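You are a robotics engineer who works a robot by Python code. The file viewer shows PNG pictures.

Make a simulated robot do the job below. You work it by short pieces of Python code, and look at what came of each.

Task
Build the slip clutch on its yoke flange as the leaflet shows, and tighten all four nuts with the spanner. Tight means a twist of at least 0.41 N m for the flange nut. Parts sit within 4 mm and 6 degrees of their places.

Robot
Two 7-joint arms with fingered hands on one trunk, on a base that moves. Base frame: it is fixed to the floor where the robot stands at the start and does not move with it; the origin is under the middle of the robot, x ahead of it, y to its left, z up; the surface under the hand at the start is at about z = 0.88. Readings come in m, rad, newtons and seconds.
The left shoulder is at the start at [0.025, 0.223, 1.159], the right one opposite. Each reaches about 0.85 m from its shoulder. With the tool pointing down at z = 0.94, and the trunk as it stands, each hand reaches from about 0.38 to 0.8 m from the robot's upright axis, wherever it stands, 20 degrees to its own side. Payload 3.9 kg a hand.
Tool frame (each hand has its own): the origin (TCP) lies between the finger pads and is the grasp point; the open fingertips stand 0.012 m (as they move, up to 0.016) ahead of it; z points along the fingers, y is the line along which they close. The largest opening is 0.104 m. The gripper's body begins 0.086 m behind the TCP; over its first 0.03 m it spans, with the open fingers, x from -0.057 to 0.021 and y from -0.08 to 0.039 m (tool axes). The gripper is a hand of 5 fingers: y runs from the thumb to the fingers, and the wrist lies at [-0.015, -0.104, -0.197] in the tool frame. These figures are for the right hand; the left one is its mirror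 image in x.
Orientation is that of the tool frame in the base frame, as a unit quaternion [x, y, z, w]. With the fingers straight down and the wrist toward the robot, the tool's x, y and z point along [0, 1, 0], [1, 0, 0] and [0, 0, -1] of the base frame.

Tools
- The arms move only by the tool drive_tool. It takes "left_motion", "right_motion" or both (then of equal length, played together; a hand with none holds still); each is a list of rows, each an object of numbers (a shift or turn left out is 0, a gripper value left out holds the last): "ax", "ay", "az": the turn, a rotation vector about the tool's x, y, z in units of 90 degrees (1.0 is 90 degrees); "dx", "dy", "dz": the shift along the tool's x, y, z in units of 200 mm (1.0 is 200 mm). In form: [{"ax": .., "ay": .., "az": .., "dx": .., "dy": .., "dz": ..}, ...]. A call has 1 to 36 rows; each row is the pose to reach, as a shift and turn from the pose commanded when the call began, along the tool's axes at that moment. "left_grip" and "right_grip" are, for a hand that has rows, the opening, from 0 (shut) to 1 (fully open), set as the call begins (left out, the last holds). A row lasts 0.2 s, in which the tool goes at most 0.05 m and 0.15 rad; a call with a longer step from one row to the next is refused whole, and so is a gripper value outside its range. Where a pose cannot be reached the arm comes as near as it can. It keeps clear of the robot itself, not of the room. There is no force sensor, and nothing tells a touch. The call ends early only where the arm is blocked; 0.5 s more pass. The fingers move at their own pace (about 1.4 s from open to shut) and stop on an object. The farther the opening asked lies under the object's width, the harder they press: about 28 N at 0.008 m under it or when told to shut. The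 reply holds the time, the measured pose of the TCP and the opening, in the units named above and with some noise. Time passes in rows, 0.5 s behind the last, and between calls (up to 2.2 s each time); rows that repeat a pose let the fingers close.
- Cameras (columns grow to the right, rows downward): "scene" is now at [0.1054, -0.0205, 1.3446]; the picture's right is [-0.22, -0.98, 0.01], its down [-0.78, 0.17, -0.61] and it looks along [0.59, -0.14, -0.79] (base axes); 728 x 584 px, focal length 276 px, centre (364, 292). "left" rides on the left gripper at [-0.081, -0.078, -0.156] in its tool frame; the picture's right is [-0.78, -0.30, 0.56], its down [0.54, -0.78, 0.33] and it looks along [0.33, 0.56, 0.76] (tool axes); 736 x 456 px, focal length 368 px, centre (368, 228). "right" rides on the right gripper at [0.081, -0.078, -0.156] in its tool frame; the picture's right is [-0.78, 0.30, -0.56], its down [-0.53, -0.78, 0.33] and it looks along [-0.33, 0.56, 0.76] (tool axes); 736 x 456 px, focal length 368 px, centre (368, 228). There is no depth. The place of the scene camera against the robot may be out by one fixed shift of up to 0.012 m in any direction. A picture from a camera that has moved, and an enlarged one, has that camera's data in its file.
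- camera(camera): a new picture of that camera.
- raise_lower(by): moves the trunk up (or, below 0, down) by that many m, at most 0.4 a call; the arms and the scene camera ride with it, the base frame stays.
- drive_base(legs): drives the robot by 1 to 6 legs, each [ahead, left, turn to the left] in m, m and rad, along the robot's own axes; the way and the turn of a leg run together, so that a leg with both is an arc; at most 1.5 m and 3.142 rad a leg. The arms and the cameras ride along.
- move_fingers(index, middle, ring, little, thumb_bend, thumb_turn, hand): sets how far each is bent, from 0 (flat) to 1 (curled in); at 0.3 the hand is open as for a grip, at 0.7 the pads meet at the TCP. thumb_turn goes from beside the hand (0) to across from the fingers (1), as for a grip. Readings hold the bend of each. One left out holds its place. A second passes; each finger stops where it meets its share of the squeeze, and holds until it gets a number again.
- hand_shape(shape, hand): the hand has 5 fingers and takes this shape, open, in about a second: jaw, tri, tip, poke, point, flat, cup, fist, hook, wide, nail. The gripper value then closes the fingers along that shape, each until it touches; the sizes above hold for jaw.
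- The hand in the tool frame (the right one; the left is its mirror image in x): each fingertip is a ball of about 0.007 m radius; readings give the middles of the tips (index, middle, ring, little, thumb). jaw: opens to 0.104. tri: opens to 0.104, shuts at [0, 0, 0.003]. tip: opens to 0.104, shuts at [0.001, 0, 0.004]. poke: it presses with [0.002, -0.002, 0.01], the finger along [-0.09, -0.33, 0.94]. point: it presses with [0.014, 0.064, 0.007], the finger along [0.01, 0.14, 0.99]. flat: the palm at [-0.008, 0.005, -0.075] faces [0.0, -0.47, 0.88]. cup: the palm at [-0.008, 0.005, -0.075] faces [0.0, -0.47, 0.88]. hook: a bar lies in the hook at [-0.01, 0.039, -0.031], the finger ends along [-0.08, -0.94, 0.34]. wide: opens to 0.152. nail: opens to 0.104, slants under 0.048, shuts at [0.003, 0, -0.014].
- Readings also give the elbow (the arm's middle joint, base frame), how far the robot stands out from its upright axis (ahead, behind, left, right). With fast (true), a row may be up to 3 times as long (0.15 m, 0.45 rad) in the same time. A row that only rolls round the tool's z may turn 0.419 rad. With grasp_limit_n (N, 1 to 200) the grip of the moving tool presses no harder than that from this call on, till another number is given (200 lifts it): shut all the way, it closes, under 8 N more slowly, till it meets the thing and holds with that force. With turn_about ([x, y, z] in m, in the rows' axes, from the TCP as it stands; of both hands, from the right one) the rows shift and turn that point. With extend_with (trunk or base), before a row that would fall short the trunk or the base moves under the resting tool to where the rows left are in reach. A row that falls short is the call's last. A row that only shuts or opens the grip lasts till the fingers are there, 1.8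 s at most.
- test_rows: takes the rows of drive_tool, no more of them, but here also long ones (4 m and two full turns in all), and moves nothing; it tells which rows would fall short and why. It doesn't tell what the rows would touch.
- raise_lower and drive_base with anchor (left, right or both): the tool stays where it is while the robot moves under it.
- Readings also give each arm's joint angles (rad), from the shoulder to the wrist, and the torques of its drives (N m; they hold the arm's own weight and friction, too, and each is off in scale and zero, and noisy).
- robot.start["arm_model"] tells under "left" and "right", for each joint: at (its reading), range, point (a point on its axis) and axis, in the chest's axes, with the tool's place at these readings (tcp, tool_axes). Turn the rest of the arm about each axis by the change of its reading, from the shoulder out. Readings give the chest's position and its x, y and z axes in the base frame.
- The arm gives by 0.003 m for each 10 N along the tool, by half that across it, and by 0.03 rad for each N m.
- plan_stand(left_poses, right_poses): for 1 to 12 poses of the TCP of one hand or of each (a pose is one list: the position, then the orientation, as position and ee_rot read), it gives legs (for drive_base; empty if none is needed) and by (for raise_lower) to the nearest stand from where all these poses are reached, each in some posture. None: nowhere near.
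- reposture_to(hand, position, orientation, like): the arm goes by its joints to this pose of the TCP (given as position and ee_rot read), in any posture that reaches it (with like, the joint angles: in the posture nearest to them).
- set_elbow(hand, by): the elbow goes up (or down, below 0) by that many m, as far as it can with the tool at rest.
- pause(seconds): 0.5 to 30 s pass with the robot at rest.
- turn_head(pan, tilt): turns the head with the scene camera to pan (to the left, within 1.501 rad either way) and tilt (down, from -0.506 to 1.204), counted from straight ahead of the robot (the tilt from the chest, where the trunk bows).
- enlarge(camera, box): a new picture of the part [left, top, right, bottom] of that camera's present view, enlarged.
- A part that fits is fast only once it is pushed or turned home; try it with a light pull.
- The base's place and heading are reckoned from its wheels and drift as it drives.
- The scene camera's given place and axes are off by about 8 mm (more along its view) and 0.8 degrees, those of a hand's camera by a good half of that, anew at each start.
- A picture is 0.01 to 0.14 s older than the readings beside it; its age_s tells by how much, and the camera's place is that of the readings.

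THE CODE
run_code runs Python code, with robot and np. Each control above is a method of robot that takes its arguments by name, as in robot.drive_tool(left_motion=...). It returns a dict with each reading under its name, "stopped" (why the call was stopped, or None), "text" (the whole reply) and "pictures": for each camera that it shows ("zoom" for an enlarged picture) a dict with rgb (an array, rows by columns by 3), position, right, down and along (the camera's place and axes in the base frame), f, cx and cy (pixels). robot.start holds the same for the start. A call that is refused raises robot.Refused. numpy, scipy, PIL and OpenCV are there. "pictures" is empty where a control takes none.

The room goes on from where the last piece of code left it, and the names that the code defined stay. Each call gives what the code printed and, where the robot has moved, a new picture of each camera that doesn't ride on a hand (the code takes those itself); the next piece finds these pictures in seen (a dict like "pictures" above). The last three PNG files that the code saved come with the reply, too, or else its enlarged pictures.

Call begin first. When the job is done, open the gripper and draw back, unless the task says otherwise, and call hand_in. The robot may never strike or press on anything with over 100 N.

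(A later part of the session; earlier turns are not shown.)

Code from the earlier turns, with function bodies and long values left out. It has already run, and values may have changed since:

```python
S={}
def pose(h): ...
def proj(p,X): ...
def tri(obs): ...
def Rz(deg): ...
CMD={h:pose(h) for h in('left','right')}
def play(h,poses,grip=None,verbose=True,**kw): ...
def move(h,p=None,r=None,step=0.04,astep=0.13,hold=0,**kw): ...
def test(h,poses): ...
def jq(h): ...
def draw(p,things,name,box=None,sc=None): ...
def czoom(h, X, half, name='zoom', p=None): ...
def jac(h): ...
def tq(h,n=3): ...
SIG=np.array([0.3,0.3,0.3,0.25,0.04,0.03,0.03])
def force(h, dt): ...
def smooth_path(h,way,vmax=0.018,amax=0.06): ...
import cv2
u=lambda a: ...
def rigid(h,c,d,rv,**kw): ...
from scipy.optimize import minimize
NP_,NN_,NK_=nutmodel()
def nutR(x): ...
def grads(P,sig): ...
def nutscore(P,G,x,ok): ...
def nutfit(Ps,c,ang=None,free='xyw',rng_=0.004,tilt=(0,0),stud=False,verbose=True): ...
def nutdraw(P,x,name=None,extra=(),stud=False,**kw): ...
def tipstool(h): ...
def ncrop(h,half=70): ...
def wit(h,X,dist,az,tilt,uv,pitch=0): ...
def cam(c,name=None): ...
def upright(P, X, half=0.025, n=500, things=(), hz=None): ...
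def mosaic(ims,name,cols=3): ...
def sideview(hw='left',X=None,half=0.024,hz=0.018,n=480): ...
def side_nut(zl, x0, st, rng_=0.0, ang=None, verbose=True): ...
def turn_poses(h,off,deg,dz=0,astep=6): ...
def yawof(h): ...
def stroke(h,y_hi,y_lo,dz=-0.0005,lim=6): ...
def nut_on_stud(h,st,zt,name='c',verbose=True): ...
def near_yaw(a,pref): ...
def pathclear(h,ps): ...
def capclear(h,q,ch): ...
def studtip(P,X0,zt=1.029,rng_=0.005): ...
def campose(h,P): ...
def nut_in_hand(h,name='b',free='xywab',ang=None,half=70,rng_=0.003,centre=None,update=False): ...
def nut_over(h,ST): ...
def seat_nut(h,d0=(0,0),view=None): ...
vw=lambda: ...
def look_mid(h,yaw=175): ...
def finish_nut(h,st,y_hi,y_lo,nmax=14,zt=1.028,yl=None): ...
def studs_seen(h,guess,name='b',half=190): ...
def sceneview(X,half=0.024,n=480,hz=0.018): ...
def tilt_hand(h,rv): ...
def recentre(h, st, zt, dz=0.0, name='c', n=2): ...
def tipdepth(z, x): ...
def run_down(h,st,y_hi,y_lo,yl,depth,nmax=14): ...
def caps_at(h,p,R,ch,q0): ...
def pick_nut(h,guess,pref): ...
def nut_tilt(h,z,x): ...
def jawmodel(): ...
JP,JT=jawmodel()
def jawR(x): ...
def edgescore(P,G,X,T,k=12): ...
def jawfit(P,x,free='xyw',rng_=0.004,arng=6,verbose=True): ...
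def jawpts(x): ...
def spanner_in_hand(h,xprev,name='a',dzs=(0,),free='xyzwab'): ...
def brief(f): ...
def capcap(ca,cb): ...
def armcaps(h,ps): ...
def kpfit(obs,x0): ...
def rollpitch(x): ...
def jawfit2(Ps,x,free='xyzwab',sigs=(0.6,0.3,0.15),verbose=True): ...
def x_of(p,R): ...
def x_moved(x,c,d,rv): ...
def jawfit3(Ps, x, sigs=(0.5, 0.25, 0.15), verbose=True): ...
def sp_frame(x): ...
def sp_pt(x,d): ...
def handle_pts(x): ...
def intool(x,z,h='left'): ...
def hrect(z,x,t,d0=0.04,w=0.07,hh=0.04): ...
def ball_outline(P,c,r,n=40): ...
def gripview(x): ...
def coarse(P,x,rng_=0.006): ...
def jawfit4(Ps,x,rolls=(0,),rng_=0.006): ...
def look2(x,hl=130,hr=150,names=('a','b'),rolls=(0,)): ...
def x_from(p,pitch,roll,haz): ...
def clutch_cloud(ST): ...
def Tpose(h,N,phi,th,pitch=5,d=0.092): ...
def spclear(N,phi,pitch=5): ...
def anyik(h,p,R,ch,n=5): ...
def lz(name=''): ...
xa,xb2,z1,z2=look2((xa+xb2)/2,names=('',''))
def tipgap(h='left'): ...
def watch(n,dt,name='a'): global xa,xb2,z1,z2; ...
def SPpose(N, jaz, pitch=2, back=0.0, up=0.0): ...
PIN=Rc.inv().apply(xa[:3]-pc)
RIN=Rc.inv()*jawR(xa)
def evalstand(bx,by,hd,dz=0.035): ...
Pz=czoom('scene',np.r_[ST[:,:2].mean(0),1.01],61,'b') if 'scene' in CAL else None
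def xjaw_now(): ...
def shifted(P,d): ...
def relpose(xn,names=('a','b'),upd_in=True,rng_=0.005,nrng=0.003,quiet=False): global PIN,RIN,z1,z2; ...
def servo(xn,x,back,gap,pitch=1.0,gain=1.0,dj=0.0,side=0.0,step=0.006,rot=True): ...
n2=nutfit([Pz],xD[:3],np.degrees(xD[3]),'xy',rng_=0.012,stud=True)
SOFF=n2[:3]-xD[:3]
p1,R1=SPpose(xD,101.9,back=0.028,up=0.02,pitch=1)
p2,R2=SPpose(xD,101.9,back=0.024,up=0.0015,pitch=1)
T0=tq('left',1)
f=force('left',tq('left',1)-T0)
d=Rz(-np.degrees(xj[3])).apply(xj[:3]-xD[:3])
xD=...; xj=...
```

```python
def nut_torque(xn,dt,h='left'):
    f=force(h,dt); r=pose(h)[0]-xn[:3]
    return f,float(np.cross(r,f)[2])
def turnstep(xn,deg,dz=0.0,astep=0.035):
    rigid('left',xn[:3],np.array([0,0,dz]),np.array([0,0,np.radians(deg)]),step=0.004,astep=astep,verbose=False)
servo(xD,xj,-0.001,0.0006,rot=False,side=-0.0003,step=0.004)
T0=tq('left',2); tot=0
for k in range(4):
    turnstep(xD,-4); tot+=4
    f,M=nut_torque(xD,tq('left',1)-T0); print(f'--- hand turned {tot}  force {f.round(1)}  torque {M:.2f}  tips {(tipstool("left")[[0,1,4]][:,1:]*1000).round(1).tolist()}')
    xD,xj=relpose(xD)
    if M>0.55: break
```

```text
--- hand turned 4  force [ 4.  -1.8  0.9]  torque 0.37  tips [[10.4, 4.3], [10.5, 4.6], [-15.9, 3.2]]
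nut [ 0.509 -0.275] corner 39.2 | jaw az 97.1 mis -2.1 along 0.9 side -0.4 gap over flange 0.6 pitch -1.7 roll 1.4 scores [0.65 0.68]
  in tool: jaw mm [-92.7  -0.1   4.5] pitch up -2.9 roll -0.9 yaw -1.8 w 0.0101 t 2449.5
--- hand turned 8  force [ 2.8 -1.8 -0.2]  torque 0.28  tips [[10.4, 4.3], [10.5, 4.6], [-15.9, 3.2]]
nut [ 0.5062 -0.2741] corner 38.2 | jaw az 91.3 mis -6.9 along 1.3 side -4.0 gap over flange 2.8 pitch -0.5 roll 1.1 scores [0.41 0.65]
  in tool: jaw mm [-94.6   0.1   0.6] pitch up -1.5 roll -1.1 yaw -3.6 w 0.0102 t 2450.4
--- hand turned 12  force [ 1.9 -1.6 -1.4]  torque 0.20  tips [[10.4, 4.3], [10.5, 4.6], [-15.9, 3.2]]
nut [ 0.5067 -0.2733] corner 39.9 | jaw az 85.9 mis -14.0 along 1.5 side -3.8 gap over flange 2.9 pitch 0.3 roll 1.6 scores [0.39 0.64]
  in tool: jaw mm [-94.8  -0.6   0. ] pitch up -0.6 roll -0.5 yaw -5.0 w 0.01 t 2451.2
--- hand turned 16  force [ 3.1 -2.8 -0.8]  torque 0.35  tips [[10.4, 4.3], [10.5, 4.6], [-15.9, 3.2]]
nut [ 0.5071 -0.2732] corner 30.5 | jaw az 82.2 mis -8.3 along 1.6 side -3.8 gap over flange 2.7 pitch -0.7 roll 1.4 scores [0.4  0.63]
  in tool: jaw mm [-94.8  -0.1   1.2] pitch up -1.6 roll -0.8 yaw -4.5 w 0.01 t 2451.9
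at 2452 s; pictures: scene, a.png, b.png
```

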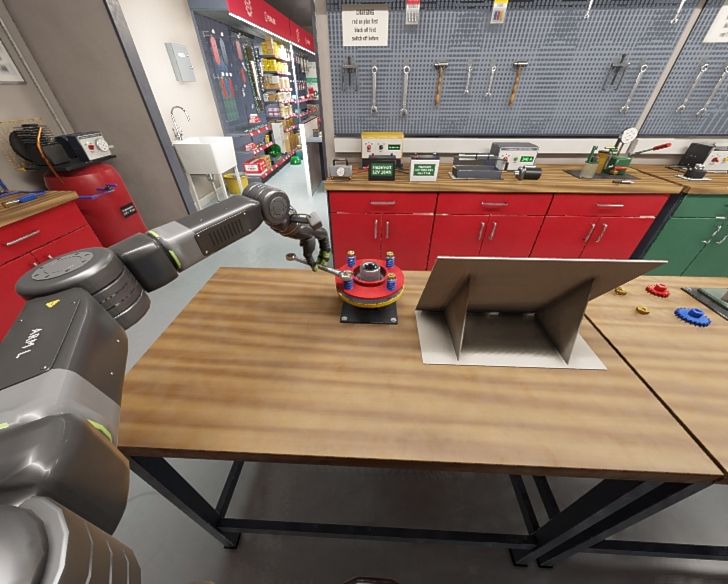

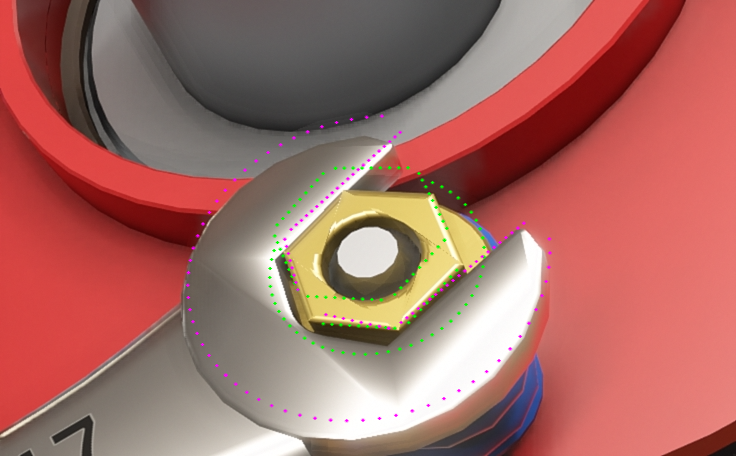

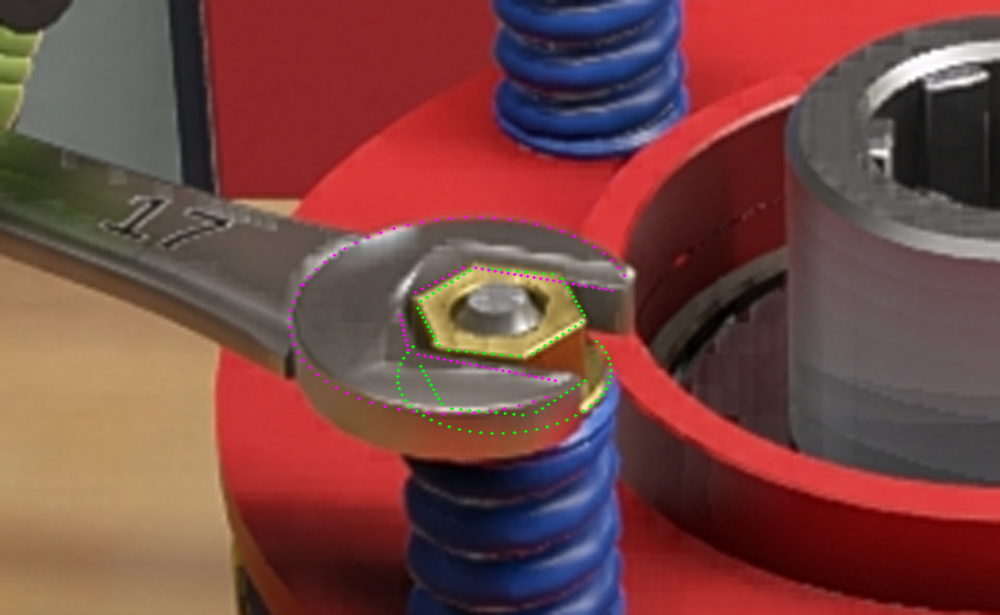

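```python
print(NP_.shape, np.unique(NP_[:,2].round(4),return_counts=True), SIG)
```

```text
(204, 3) (array([-0.0085, -0.008 , -0.0003]), array([60, 54, 90])) [0.3  0.3  0.3  0.25 0.04 0.03 0.03]
at 2452 s; pictures: none, as the robot has not moved
```

```python
def nuttop(P,xn,rng_=0.004,ang=True,sigmm=0.15):
    s=studtip(P,xn[:3],rng_=rng_); ok=(NK_==0); pxmm=np.linalg.norm(proj(P,s+0.001*np.array(P['right']))-proj(P,s)); G=grads(P,max(1,sigmm*pxmm))
    x=np.r_[s[:2],xn[2],xn[3],0,0]
    if ang:
        A=np.radians(np.arange(0,60,1.5)); G2_=grads(P,max(1,0.3*pxmm)); x[3]=A[np.argmax([nutscore(P,G2_,np.r_[x[:3],a,0,0],ok) for a in A])]
    f=lambda v: -nutscore(P,G,np.r_[x[:2]+v[:2]*1.5e-4,x[2],x[3]+v[2]*0.02,0,0],ok)+0.004*(v[0]**2+v[1]**2)
    r=minimize(f,np.zeros(3),method='Nelder-Mead',options=dict(initial_simplex=np.vstack([np.zeros(3),np.eye(3)]),xatol=0.03,fatol=1e-5))
    return np.r_[x[:2]+r.x[:2]*1.5e-4,x[2],x[3]+r.x[2]*0.02,0,0],-r.fun
def relpose(xn,names=('a','b'),upd_in=True,rng_=0.005,quiet=False,scene=True):
    global PIN,RIN,z1,z2
    xj=xjaw_now(); c=(xj[:3]+xn[:3])/2
    z1=czoom('left',c,95,''); z2=czoom('scene',c+SOFF,61,'')
    n1,sn=nuttop(z1,xn)
    z2=shifted(z2,-SOFF); ok=(NK_==0); G=grads(z2,1.0); g=np.arange(-0.006,0.0061,0.0004); r_=np.array(z2['right']); d_=np.array(z2['down'])
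    t=np.radians(np.arange(0,360,20)); C=np.c_[np.cos(t),np.sin(t),0*t]; Tn=np.c_[-np.sin(t),np.cos(t),0*t]
    Xn=np.vstack([n1[:3]+nutR(n1).apply(NP_[ok]),np.r_[n1[:2],1.029]+0.00325*C]); Tt=np.vstack([nutR(n1).apply(np.cross([0,0,1],NN_[ok])),Tn])
    yel=cv2.GaussianBlur(z2['rgb'].astype(np.float32)@np.array([0.3,1.0,-1.3],np.float32),(0,0),1); Y=np.r_[n1[:3]]+0.0068*C
    def sc(d):
        U=proj(z2,Y+d); return edgescore(z2,G,Xn+d,Tt)+0.002*np.clip(cv2.remap(yel,(U[:,0]-0.5).astype(np.float32)[None],(U[:,1]-0.5).astype(np.float32)[None],1),0,80).mean()
    d=max(((sc(i*r_+j*d_),i,j) for i in g for j in g)); r=minimize(lambda v:-sc((d[1]+v[0]*2e-4)*r_+(d[2]+v[1]*2e-4)*d_),[0,0],method='Nelder-Mead',options=dict(initial_simplex=[[0,0],[1,0],[0,1]],xatol=0.05))
    d=(d[1]+r.x[0]*2e-4)*r_+(d[2]+r.x[1]*2e-4)*d_; z2=shifted(z2,-d); SOFF[:]+=0.5*d
    cs=[coarse(P,xj,rng_) for P in (z1,z2)]; X,e=tri([(P,*proj(P,c_[1])) for P,c_ in zip((z1,z2),cs)])
    x=jawfit2([z1,z2],np.r_[X,xj[3:]],'xyzw',sigs=(0.4,0.2),verbose=False); x=jawfit2([z1,z2],x,'xyzwab',sigs=(0.2,),verbose=False)
    s=[edgescore(P,grads(P,1.2),jawpts(x),jawR(x).apply(JT)) for P in (z1,z2)]
    ja=np.degrees(x[3]); d=Rz(-ja).apply(x[:3]-n1[:3]); mis=(ja-np.degrees(n1[3])+30)%60-30; pr=rollpitch(x)
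    if not quiet: print(f'nut {n1[:2].round(4)} corner {np.degrees(n1[3])%60:.1f} ({sn:.2f}) | jaw az {ja:.1f} mis {mis:.1f} along {d[0]*1000:.1f} side {d[1]*1000:.1f} gap {(x[2]-0.0065-1.0196)*1000:.1f} pitch {pr[0]} roll {pr[1]} sc {np.round(s,2)}'); intool(x,z1)
    if upd_in and min(s)>0.45: pc,Rc=campose('left',z1); PIN=Rc.inv().apply(x[:3]-pc); RIN=Rc.inv()*jawR(x)
    if names[0]:
        hexp=n1[:3]+nutR(n1).apply(NP_[ok]); draw(z1,[hexp,jawpts(x)],names[0],sc=1)
        uu=proj(z2,c); draw(z2,[hexp,jawpts(x)],names[1],box=[uu[0]-130,uu[1]-80,uu[0]+130,uu[1]+80])
    return n1,x
SOFF[:]=[-0.0073,0.0094,0]
xD,xj=relpose(np.r_[0.509,-0.275,1.0276,xD[3:]])
```

```text
nut [ 0.5103 -0.2751] corner 27.8 (0.77) | jaw az 83.6 mis -4.3 along 0.8 side -0.5 gap 0.9 pitch -0.7 roll 1.6 sc [0.66 0.66]
  in tool: jaw mm [-92.7  -0.8   3. ] pitch up -1.7 roll -0.6 yaw -3.2 w 0.01 t 2451.9
at 2452 s; pictures: a.png, b.png
```

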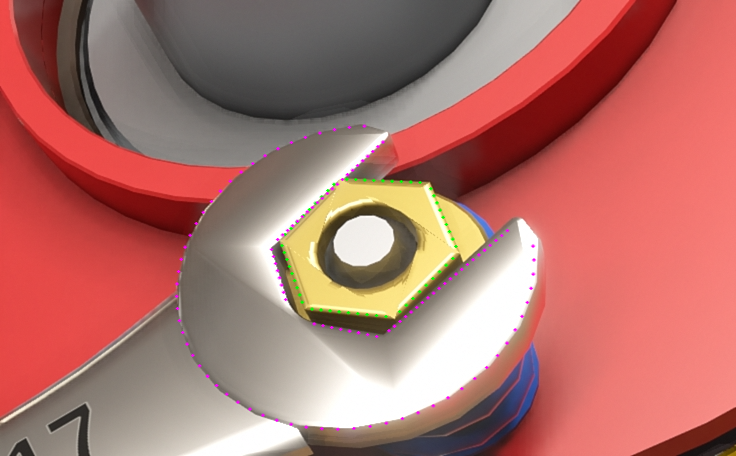

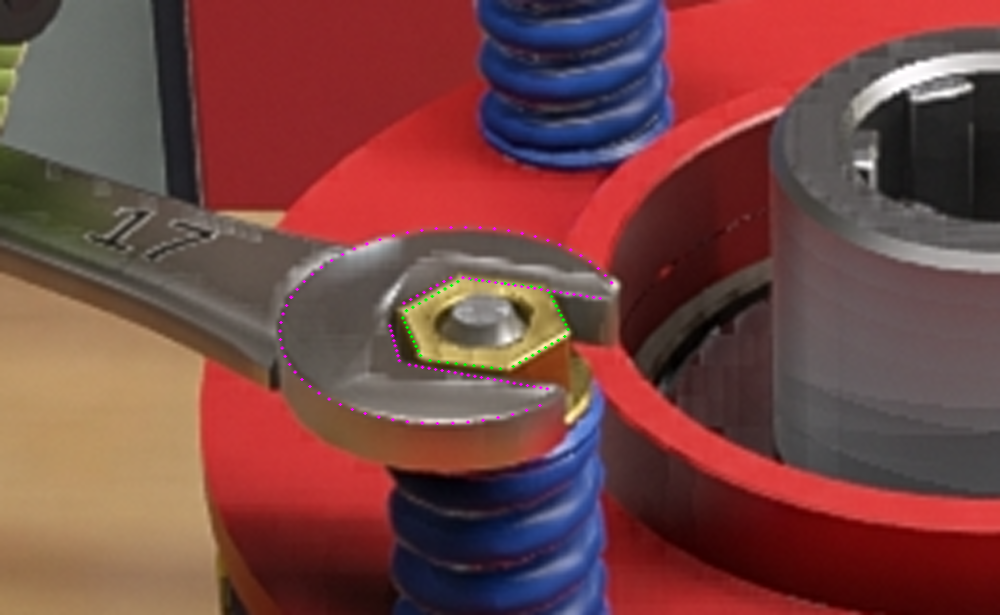

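```python
ps=[]; 
for k in range(1,9):
    Rr=Rz(-4*k); ps.append((Rr.apply(CMD['left'][0]-xD[:3])+xD[:3],Rr*CMD['left'][1]))
print(test('left',ps).split('\n')[0])
for k in range(4):
    turnstep(xD,-4); tot+=4
    dt=tq('left',1)-T0; f,M=nut_torque(xD,dt); print(f'--- hand turned {tot}  force {f.round(1)}  torque {M:.2f} dt {dt.round(2)} err {((pose("left")[0]-CMD["left"][0])*1000).round(1)}')
    xD,xj=relpose(xD)
    if M>0.75: break
```

```text
every row is in reach
--- hand turned 20  force [ 3.5 -3.1 -1.1]  torque 0.41 dt [ 1.25 -0.49  0.08  0.57  0.43  1.02  0.02] err [ 0.5  0.1 -0.2]
nut [ 0.5103 -0.2755] corner 24.2 (0.75) | jaw az 80.1 mis -4.1 along 0.7 side -0.3 gap 0.6 pitch -0.5 roll 1.6 sc [0.67 0.66]
  in tool: jaw mm [-92.9  -0.8   2.7] pitch up -1.5 roll -0.8 yaw -2.8 w 0.0099 t 2452.8
--- hand turned 24  force [ 1.7 -3.5 -2.6]  torque 0.29 dt [ 2.55 -1.5  -0.22  0.63  0.75  0.83  0.01] err [ 2.3 -0.8 -1.7]
nut [ 0.5103 -0.2759] corner 21.2 (0.76) | jaw az 77.0 mis -4.2 along 0.8 side -0.2 gap 0.6 pitch -0.3 roll 1.2 sc [0.68 0.66]
  in tool: jaw mm [-92.9  -0.8   1.4] pitch up -1.4 roll -0.9 yaw -2.2 w 0.0097 t 2453.6
--- hand turned 28  force [ 2.2 -3.4 -2.4]  torque 0.34 dt [ 2.61 -1.32 -0.65  0.36  0.76  0.87 -0.04] err [ 1.2 -0.4 -1.9]
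nut [ 0.5098 -0.2757] corner 16.9 (0.75) | jaw az 72.4 mis -4.5 along 0.7 side -0.3 gap 0.7 pitch 0.0 roll 1.6 sc [0.68 0.65]
  in tool: jaw mm [-93.   -0.3   1.7] pitch up -0.7 roll -0.6 yaw -2.5 w 0.0097 t 2454.4
--- hand turned 32  force [ 2.4 -3.5 -3.1]  torque 0.36 dt [ 2.75 -0.94 -0.62  0.65  0.9   0.92 -0.06] err [ 1.1  0.2 -0.6]
nut [ 0.5108 -0.2757] corner 12.9 (0.77) | jaw az 68.6 mis -4.3 along 0.8 side -0.3 gap 0.6 pitch -0.2 roll 1.5 sc [0.7  0.66]
  in tool: jaw mm [-93.2  -0.3   2.4] pitch up -1.4 roll -0.7 yaw -2.2 w 0.0097 t 2455.3
at 2455 s; pictures: scene, a.png, b.png
```

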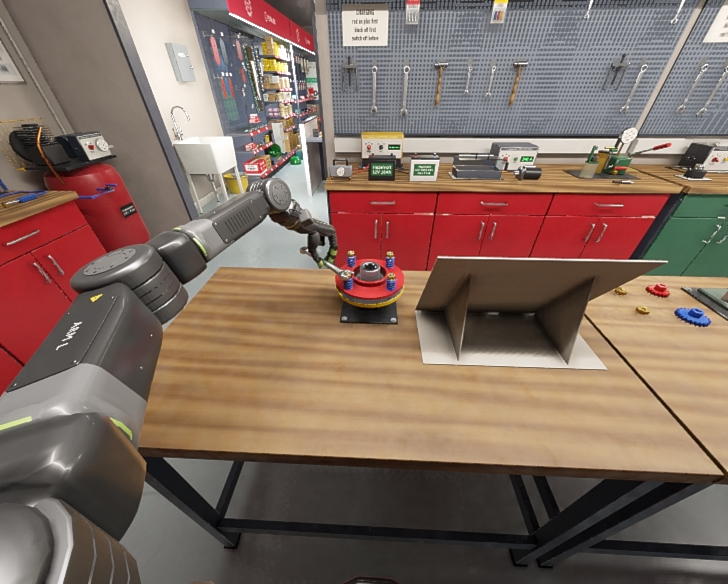

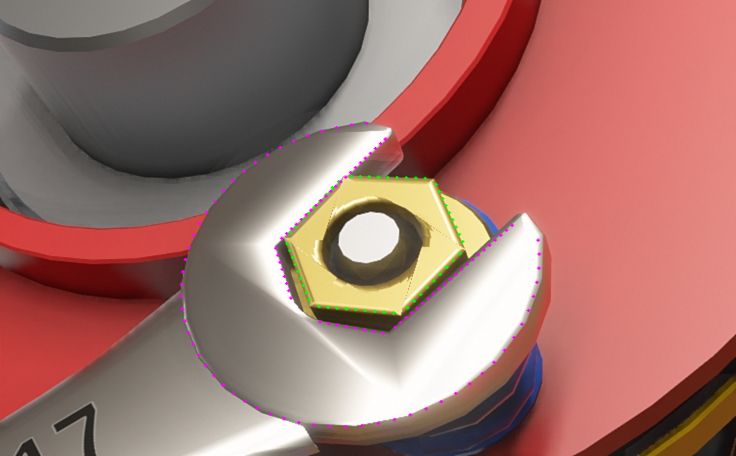

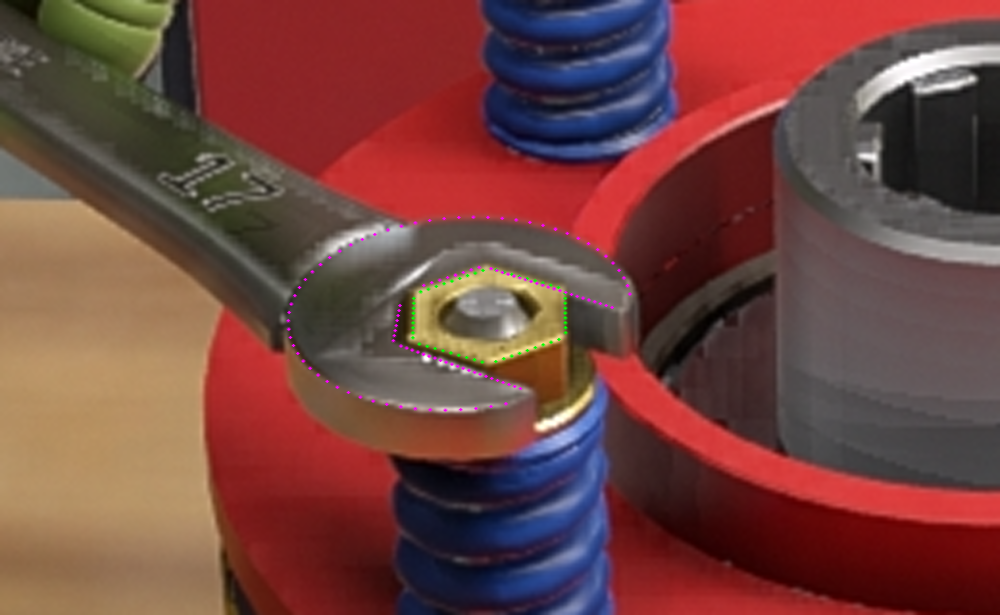

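```python
def tqm(n=3):
    t=[np.array(S['left_joint torques'])]
    for i in range(n-1): play('left',[CMD['left']],verbose=False); t.append(np.array(S['left_joint torques']))
    return np.array(t)
TL_=tqm(3); print('loaded',TL_.round(2))
turnstep(xD,+4.5); Ta=tqm(2); xD,xj=relpose(xD,names=('',''))
turnstep(xD,-1.0); Tb=tqm(3); xD,xj=relpose(xD,names=('',''))
print('back',Ta.round(2)); print('fwd free',Tb.round(2))
for nm,B in (('vs back',Ta),('vs fwd',Tb)):
    dt=TL_.mean(0)-B.mean(0); print(nm,dt.round(2),nut_torque(xD,dt))
J=jac('left'); print(J.round(3))
```

```text
loaded [[18.65 -1.12  7.69  0.37  0.62  1.77  0.07]
 [18.89 -0.95  7.36  0.54  0.54  1.88  0.16]
 [19.02 -0.9   7.34  0.68  0.56  1.86  0.14]]
nut [ 0.5099 -0.2755] corner 12.5 (0.79) | jaw az 71.5 mis -1.0 along 0.0 side -0.4 gap 0.6 pitch 0.1 roll 1.9 sc [0.68 0.65]
  in tool: jaw mm [-92.8  -1.7   2.5] pitch up -0.8 roll -0.5 yaw -3.7 w 0.0096 t 2457.1
nut [ 0.5091 -0.2748] corner 11.8 (0.77) | jaw az 70.1 mis -1.7 along 0.2 side -0.5 gap 0.6 pitch 0.0 roll 1.8 sc [0.69 0.66]
  in tool: jaw mm [-92.8  -2.2   2.7] pitch up -0.9 roll -0.4 yaw -4.3 w 0.0096 t 2458.2
back [[17.51  0.04  7.24  0.1   0.38  1.09  0.12]
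 [17.49 -0.36  7.25 -0.24  0.46  0.98  0.11]]
fwd free [[17.59 -0.89  7.4   0.04  0.56  0.9   0.13]
 [18.07 -0.53  7.32  0.23  0.41  1.01  0.19]
 [18.19  0.02  7.13  0.21  0.48  0.98  0.14]]
vs back [ 1.35 -0.83  0.22  0.6   0.15  0.8   0.01] (array([ 3.2503, -1.6188, -0.9055]), 0.32892760455827263)
vs fwd [ 0.9  -0.52  0.18  0.37  0.09  0.87 -0.03] (array([ 3.9117, -1.5108, -0.3558]), 0.37359925372788505)
[[-0.16   0.045 -0.105  0.125  0.066 -0.194  0.009]
 [ 0.043 -0.649  0.115  0.362  0.192  0.044  0.036]
 [ 0.609  0.007  0.373  0.036  0.045  0.103  0.01 ]
 [ 0.264 -0.035  0.772 -0.073  0.948  0.316  0.529]
 [ 0.964  0.009  0.635  0.123 -0.3    0.928 -0.346]
 [ 0.001  0.999  0.021 -0.99  -0.107  0.199  0.774]]
at 2458 s; pictures: scene, 3143_zoom.png, 3148_zoom.png, 3150_zoom.png
```

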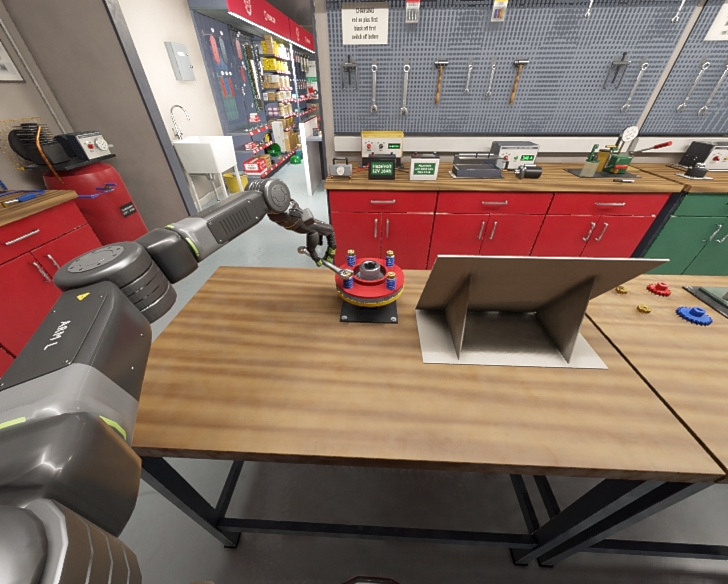

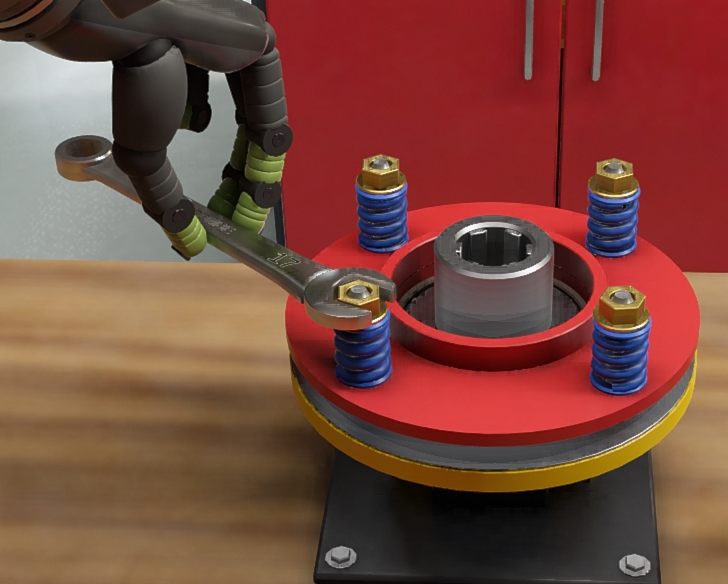

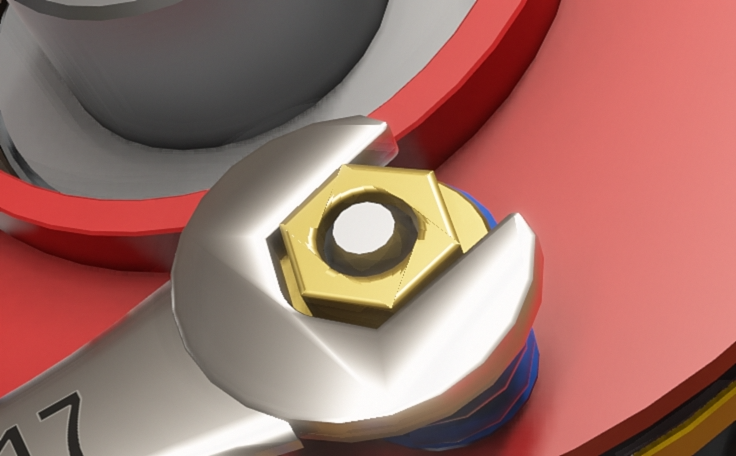

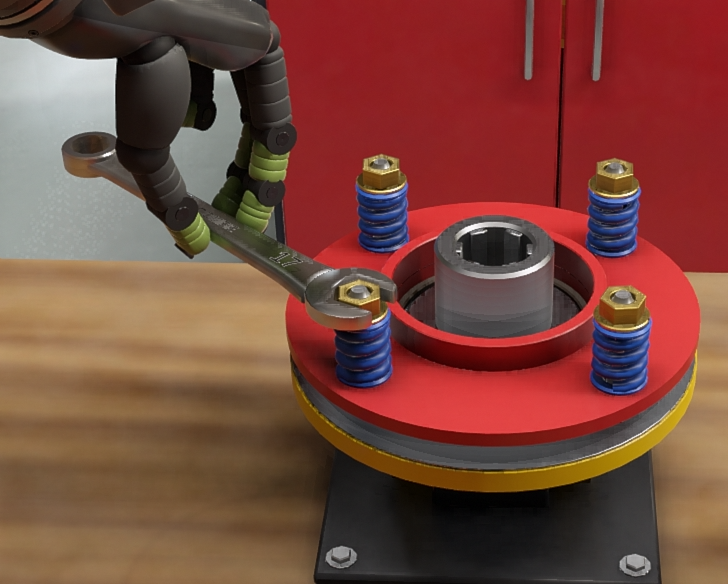

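```python
T0=Tb.mean(0)
servo(xD,xj,-0.0008,0.0005,rot=False,side=-0.0004,step=0.004)
for k in range(4):
    turnstep(xD,-5.5)
    dt=tq('left',1)-T0; f,M=nut_torque(xD,dt); print(f'--- force {f.round(1)}  torque {M:.2f} dt {dt.round(2)} err {((pose("left")[0]-CMD["left"][0])*1000).round(1)}')
    xD,xj=relpose(xD)
    if M>0.75: break
print(jq('left'))
```

```text
--- force [ 2.8 -3.2 -0.3]  torque 0.38 dt [ 0.9  -2.11  0.31  0.58  0.55  0.69 -0.02] err [ 1.1 -1.2 -0.2]
nut [ 0.5099 -0.2757] corner 11.4 (0.76) | jaw az 66.8 mis -4.6 along 0.8 side -0.4 gap 0.5 pitch -0.7 roll 1.4 sc [0.7  0.64]
  in tool: jaw mm [-93.   -0.2   2. ] pitch up -1.4 roll -0.8 yaw -1.9 w 0.0094 t 2459.8
--- force [ 1.5 -3.8 -1.3]  torque 0.34 dt [ 1.6  -2.4  -0.22  1.19  0.85  0.46 -0.  ] err [ 1.  -1.2 -1.3]
nut [ 0.5101 -0.2746] corner 6.1 (0.74) | jaw az 60.7 mis -5.4 along 0.7 side -0.3 gap 0.4 pitch 0.4 roll 2.2 sc [0.69 0.6 ]
  in tool: jaw mm [-92.9   0.3   3. ] pitch up -0.5 roll -0.1 yaw -2.6 w 0.0094 t 2460.8
--- force [ 1.  -3.4 -2.5]  torque 0.30 dt [ 2.68 -1.91 -1.51  1.98  0.91  0.38  0.08] err [ 1.7 -1.4 -1.5]
nut [ 0.509  -0.2745] corner 1.3 (0.74) | jaw az 55.7 mis -5.6 along 0.7 side -0.3 gap 0.4 pitch 0.0 roll 2.2 sc [0.71 0.61]
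  in tool: jaw mm [-93.    0.6   2.7] pitch up -0.9 roll -0.2 yaw -1.9 w 0.0094 t 2461.7
--- force [ 0.2 -4.  -3.7]  torque 0.31 dt [ 3.9  -3.54 -3.31  2.25  1.21  0.06 -0.02] err [ 1.2 -1.5 -1.5]
nut [ 0.5091 -0.2757] corner 52.1 (0.77) | jaw az 50.4 mis -1.7 along 0.9 side -0.0 gap 0.1 pitch 0.5 roll 2.1 sc [0.74 0.62]
  in tool: jaw mm [-93.    0.4   2.6] pitch up -0.7 roll -0.0 yaw -2.0 w 0.0094 t 2462.8
[ 1.599  0.585 -1.26   0.258  1.866 -1.311 -1.059]
at 2463 s; pictures: scene, a.png, b.png
```

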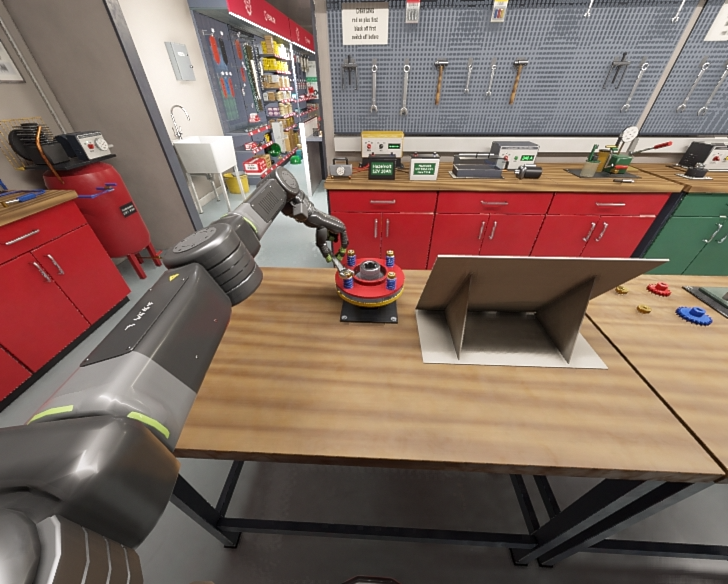

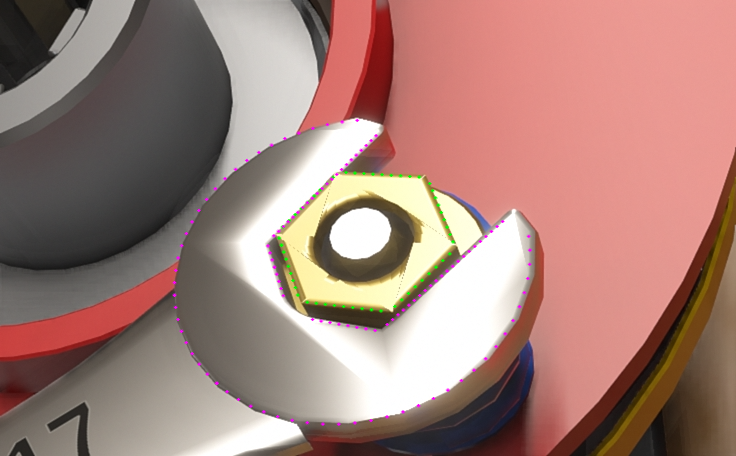

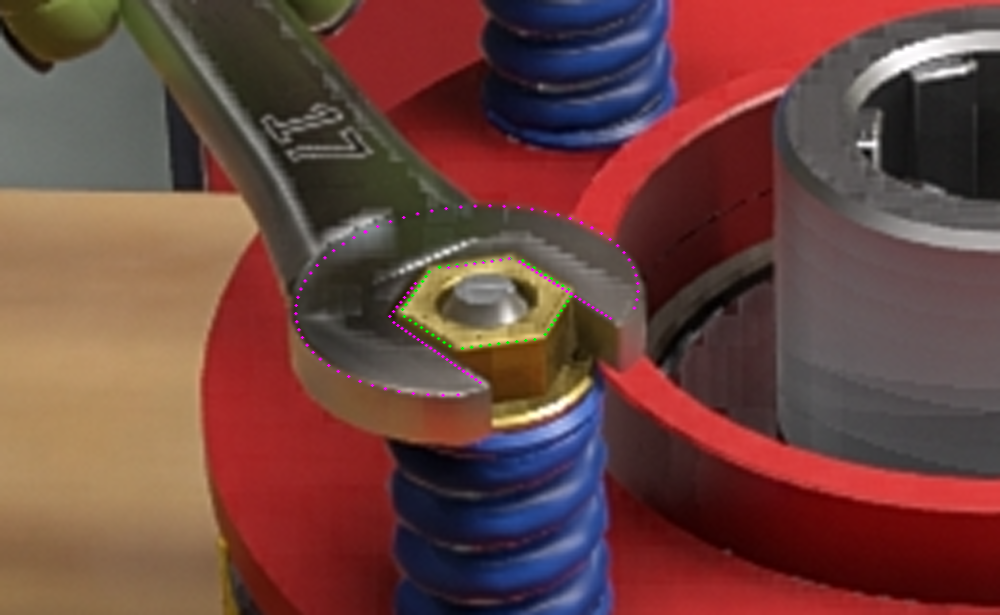

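```python
def true_load(xn,n=3):
    A=tqm(n); turnstep(xn,+4.2); B=tqm(n); dt=A.mean(0)-B.mean(0); f,M=nut_torque(xn,dt)
    r=pose('left')[0]-xn[:3]; r[2]=0; L=np.linalg.norm(r); t=np.cross([0,0,1],r/L); g=-jac('left')[:3].T@t
    ft=(g/SIG**2)@dt/((g/SIG)@(g/SIG))
    print(f'TRUE LOAD force {f.round(1)} torque {M:.2f} | tangential only {ft:.1f} N x {L:.3f} = {ft*L:.2f} N m   dt {dt.round(2)}'); return M,ft*L
true_load(xD)
xD,xj=relpose(xD,names=('',''))
def withdraw(xn,xj,back=0.025):
    ja=np.degrees(xj[3]); mis=(ja-np.degrees(xn[3])+30)%60-30
    if abs(mis)>1.5: turnstep(xn,-np.clip(mis,-3,3)*0.7); ja-=np.clip(mis,-3,3)*0.7
    p,R=CMD['left']; play('left',smooth_path('left',[(p-back*u(ja)+[0,0,0.001],R)],0.008),verbose=False)
withdraw(xD,xj)
xD,xj=relpose(xD)
```

```text
TRUE LOAD force [ 2.9 -3.9 -0.4] torque 0.44 | tangential only 5.0 N x 0.091 = 0.46 N m   dt [ 1.79 -3.27 -0.9   1.18  0.76  0.6  -0.  ]
nut [ 0.5102 -0.2753] corner 54.0 (0.77) | jaw az 52.7 mis -1.3 along 0.9 side -0.1 gap 0.1 pitch 0.7 roll 1.6 sc [0.72 0.61]
  in tool: jaw mm [-92.6  -1.    2.9] pitch up -0.3 roll -0.8 yaw -3.6 w 0.0099 t 2465.4
nut [ 0.5097 -0.275 ] corner 56.7 (0.74) | jaw az 53.4 mis -3.3 along -16.8 side -0.6 gap 0.8 pitch -0.8 roll 0.1 sc [0.64 0.59]
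  in tool: jaw mm [-93.   -1.2   3.2] pitch up -2.0 roll -2.4 yaw -3.3 w 0.0095 t 2467.0
at 2467 s; pictures: scene, a.png, b.png
```

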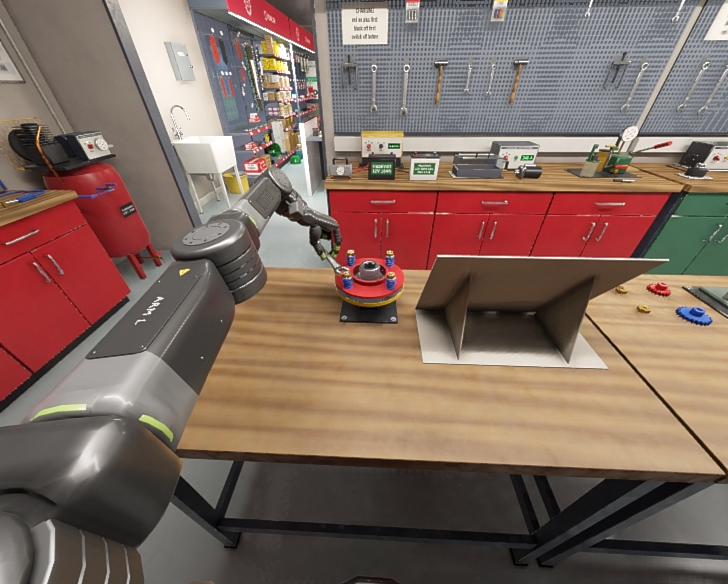

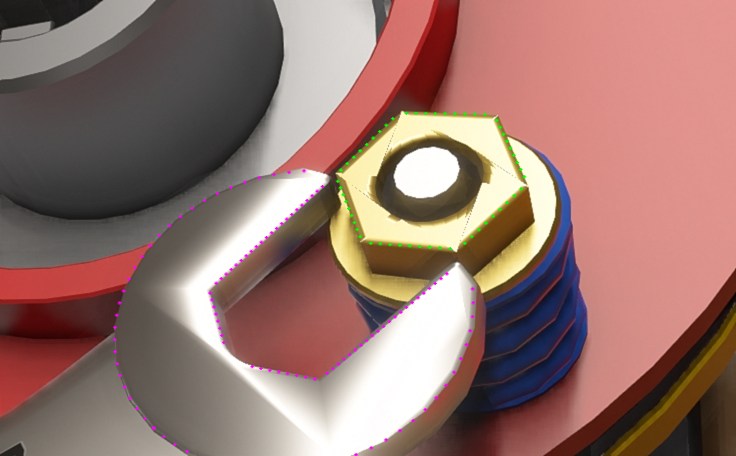

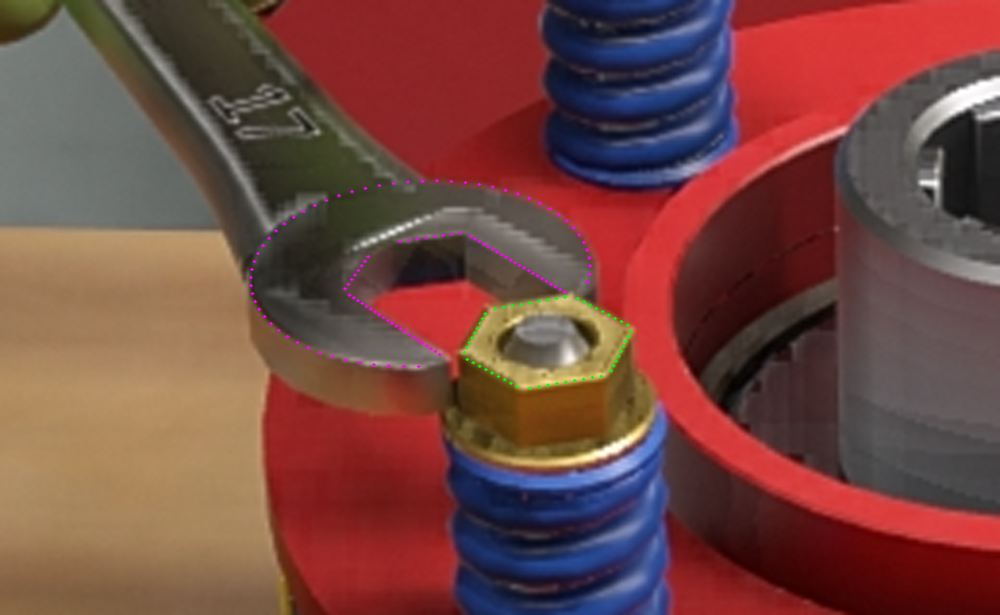

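```python
print(pose('left')[0]-CMD['left'][0], jq('left'))
p,R=pose('left'); CMD['left']=(p,CMD['left'][1])
move('left',p+[0,0,0.012],step=0.004)
xD,xj=relpose(xD,names=('',''))
def arc_to(xn,ja0,ja1,back0,back1,up,pitch=1):
    n=max(2,int(abs(ja1-ja0)/6)); return [SPpose(xn,ja0+(ja1-ja0)*t,pitch,back0+(back1-back0)*t,up) for t in np.linspace(0,1,n+1)[1:]]
ja=np.degrees(xj[3]); ja1=np.degrees(xD[3])%60+60
ps=arc_to(xD,ja,ja1,0.015,0.024,0.013)+[SPpose(xD,ja1,1,0.024,0.002)]
ps=smooth_path('left',ps,0.012); print(len(ps),test('left',ps[:36]).split('\n')[0])
play('left',ps)
xD,xj=relpose(xD)
```

```text
[ 0.0048  0.0057 -0.001 ] [ 1.635  0.555 -1.442  0.131  2.035 -1.29  -1.089]
left at [ 0.4285 -0.3466  1.0396] err mm [ 0.7  0.  -0.8] deg [0.  0.1 0.3] w 0.0095 t 2468.2
nut [ 0.5099 -0.2753] corner 51.7 (0.64) | jaw az 55.4 mis 3.7 along -15.0 side 3.7 gap 10.7 pitch -1.5 roll -0.8 sc [0.71 0.53]
  in tool: jaw mm [-93.    2.8   5. ] pitch up -2.6 roll -3.2 yaw -1.5 w 0.0095 t 2468.2
23 every row is in reach
left at [ 0.5326 -0.3909  1.0306] err mm [-0.3 -1.2 -0.4] deg [-0.1  0.1  0.3] w 0.0097 t 2474.0
nut [ 0.5097 -0.2755] corner 53.2 (0.73) | jaw az 115.1 mis 2.0 along -26.3 side 1.2 gap 2.7 pitch -1.7 roll 0.3 sc [0.54 0.7 ]
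  in tool: jaw mm [-92.5   1.8   5.2] pitch up -3.3 roll -2.8 yaw 1.6 w 0.0097 t 2474.0
at 2474 s; pictures: scene, a.png, b.png
```

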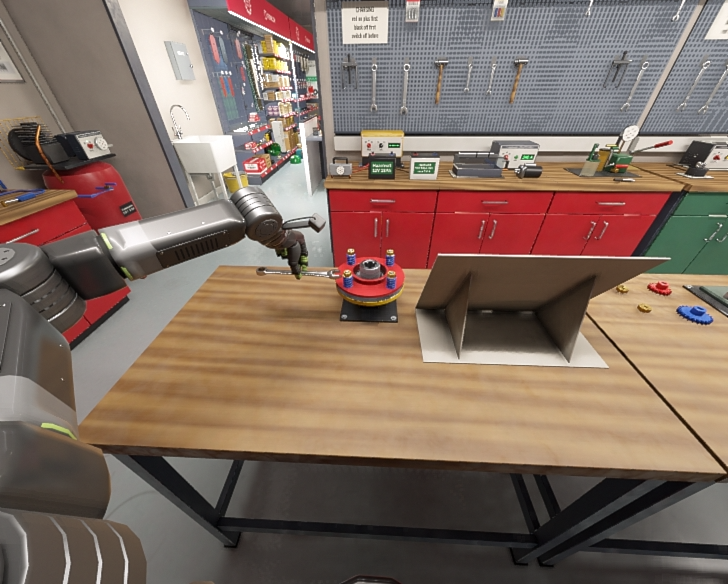

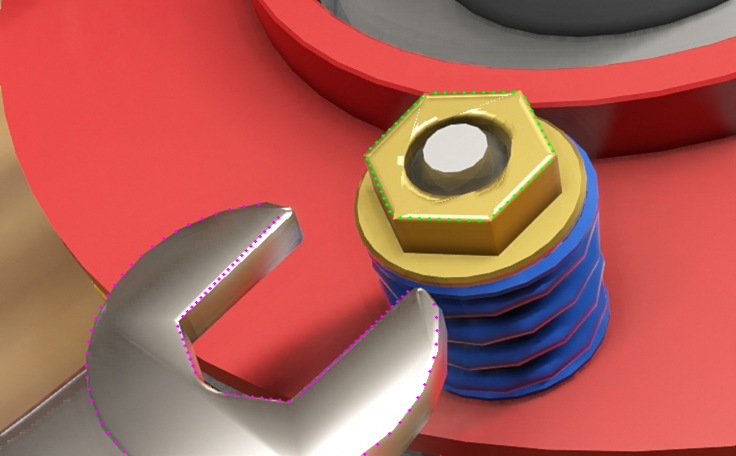

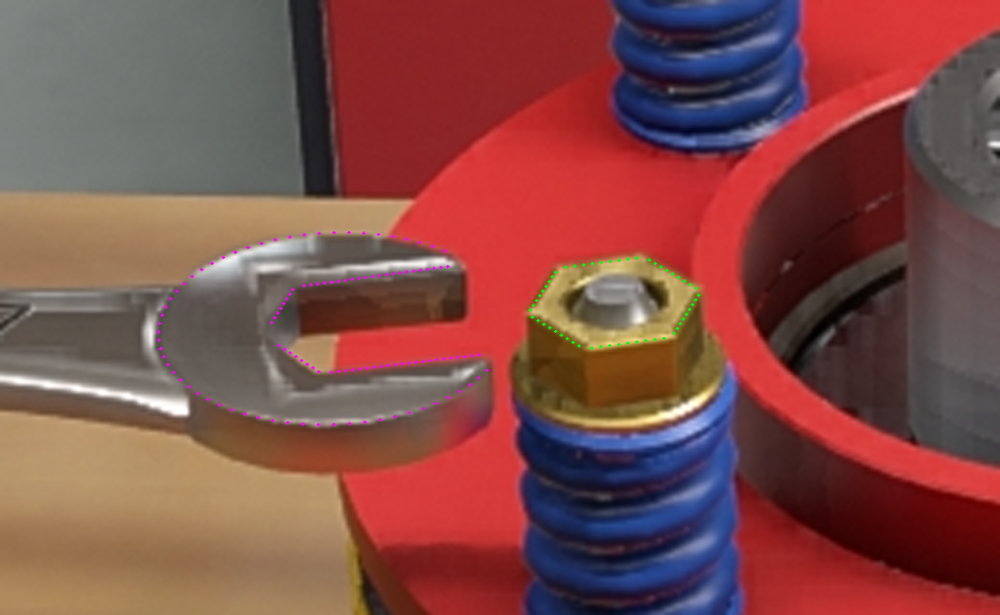

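```python
def jrel(xn,xj): return Rz(-np.degrees(xj[3])).apply(xj[:3]-xn[:3])
def engage(xn,xj,pitch=1.0):
    servo(xn,xj,0.0185,0.0018,pitch=pitch); xn,xj=relpose(xn,names=('',''))
    for att in range(3):
        d=jrel(xn,xj)
        if abs(d[1])>0.0009 or abs(xj[2]-1.0261-0.0016)>0.001:
            servo(xn,xj,0.0178,0.0016,rot=False); xn,xj=relpose(xn,names=('',''))
        T=tq('left',1)
        servo(xn,xj,0.012,0.0015,rot=False,side=-0.0002,step=0.003); xn,xj=relpose(xn,names=('','')); f=force('left',tq('left',1)-T); d=jrel(xn,xj)
        if d[0]>-0.0140 and np.linalg.norm(f)<4:
            servo(xn,xj,-0.0007,0.0008,rot=False,side=d[1],step=0.004); xn,xj=relpose(xn); print('engaged; force',force('left',tq('left',1)-T).round(1)); return xn,xj,jrel(xn,xj)[0]>-0.002
        print('blocked',f.round(1)); p,R=CMD['left']; move('left',p-0.007*u(np.degrees(xj[3])),step=0.004,verbose=False); xn,xj=relpose(xn)
    return xn,xj,False
def turn_until(xn,xj,maxdeg,Mstop=0.75,stepdeg=6):
    T=tq('left',2); done=0; log=[]
    while done<maxdeg-0.5:
        s=min(stepdeg,maxdeg-done); turnstep(xn,-s); done+=s
        dt=tq('left',1)-T; f,M=nut_torque(xn,dt); print(f'--- {done:.0f} deg  force {f.round(1)}  torque {M:.2f}  err {((pose("left")[0]-CMD["left"][0])*1000).round(1)}')
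        xn,xj=relpose(xn); d=jrel(xn,xj)
        if M>Mstop or d[0]<-0.0025 or xj[2]>1.0261+0.003 or tipgap()<0.0235: break
    return xn,xj
xD,xj,ok=engage(xD,xj)
if ok:
    xD,xj=turn_until(xD,xj,24); true_load(xD)
```

```text
nut [ 0.5105 -0.2761] corner 54.8 (0.74) | jaw az 113.2 mis -1.5 along -18.4 side -0.4 gap 1.3 pitch -0.7 roll -0.2 sc [0.56 0.67]
  in tool: jaw mm [-92.3   1.4   4.5] pitch up -3.2 roll -2.9 yaw 1.5 w 0.0099 t 2475.5
nut [ 0.5093 -0.2765] corner 53.8 (0.75) | jaw az 109.4 mis -4.5 along -18.4 side -2.8 gap 1.2 pitch -0.9 roll 0.0 sc [0.58 0.62]
  in tool: jaw mm [-91.1  -1.3   5.4] pitch up -3.0 roll -2.9 yaw -2.6 w 0.0098 t 2476.5
blocked [ 1.  -4.6 -0.1]
nut [ 0.5096 -0.2749] corner 53.6 (0.75) | jaw az 109.4 mis -4.2 along -19.4 side -4.3 gap 1.3 pitch -1.1 roll 1.1 sc [0.57 0.62]
  in tool: jaw mm [-92.4  -0.9   6.6] pitch up -3.3 roll -1.9 yaw -2.3 w 0.0086 t 2477.2
nut [ 0.5109 -0.2753] corner 55.2 (0.72) | jaw az 109.8 mis -5.4 along -17.8 side -0.4 gap 1.1 pitch -0.6 roll 0.5 sc [0.6  0.61]
  in tool: jaw mm [-92.6  -1.4   4.7] pitch up -2.9 roll -2.5 yaw -1.9 w 0.0086 t 2477.9
nut [ 0.5104 -0.2761] corner 54.7 (0.76) | jaw az 109.4 mis -5.3 along -13.1 side -0.7 gap 1.0 pitch -1.7 roll 0.8 sc [0.62 0.65]
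  in tool: jaw mm [-92.3  -0.8   5.2] pitch up -4.0 roll -2.2 yaw -2.3 w 0.0091 t 2479.2
blocked [ 2.6 -3.2  1.4]
nut [ 0.5099 -0.2759] corner 54.8 (0.73) | jaw az 112.1 mis -2.8 along -18.0 side 1.9 gap 2.8 pitch -1.5 roll 0.6 sc [0.67 0.62]
  in tool: jaw mm [-92.9   2.1   5. ] pitch up -3.9 roll -2.2 yaw 0.4 w 0.0097 t 2480.1
nut [ 0.5093 -0.2747] corner 53.4 (0.73) | jaw az 112.1 mis -1.3 along -17.4 side 0.4 gap 0.9 pitch -1.5 roll 1.8 sc [0.62 0.64]
  in tool: jaw mm [-92.9   2.7   5.3] pitch up -3.9 roll -1.1 yaw 0.4 w 0.0097 t 2480.7
nut [ 0.5095 -0.2757] corner 55.3 (0.75) | jaw az 112.4 mis -2.9 along -12.4 side -0.4 gap 2.3 pitch -1.4 roll 1.9 sc [0.64 0.67]
  in tool: jaw mm [-92.7   3.3   5.1] pitch up -3.8 roll -1.0 yaw 0.8 w 0.0096 t 2481.3
nut [ 0.5089 -0.2749] corner 55.1 (0.74) | jaw az 114.3 mis -0.8 along -8.6 side 0.3 gap 2.2 pitch 1.3 roll 2.2 sc [0.65 0.68]
  in tool: jaw mm [-90.    1.8   2.5] pitch up -1.0 roll -0.5 yaw 2.4 w 0.0097 t 2482.4
engaged; force [ 3.1 -7.2 -0.7]
at 2482 s; pictures: scene, a.png, b.png
```

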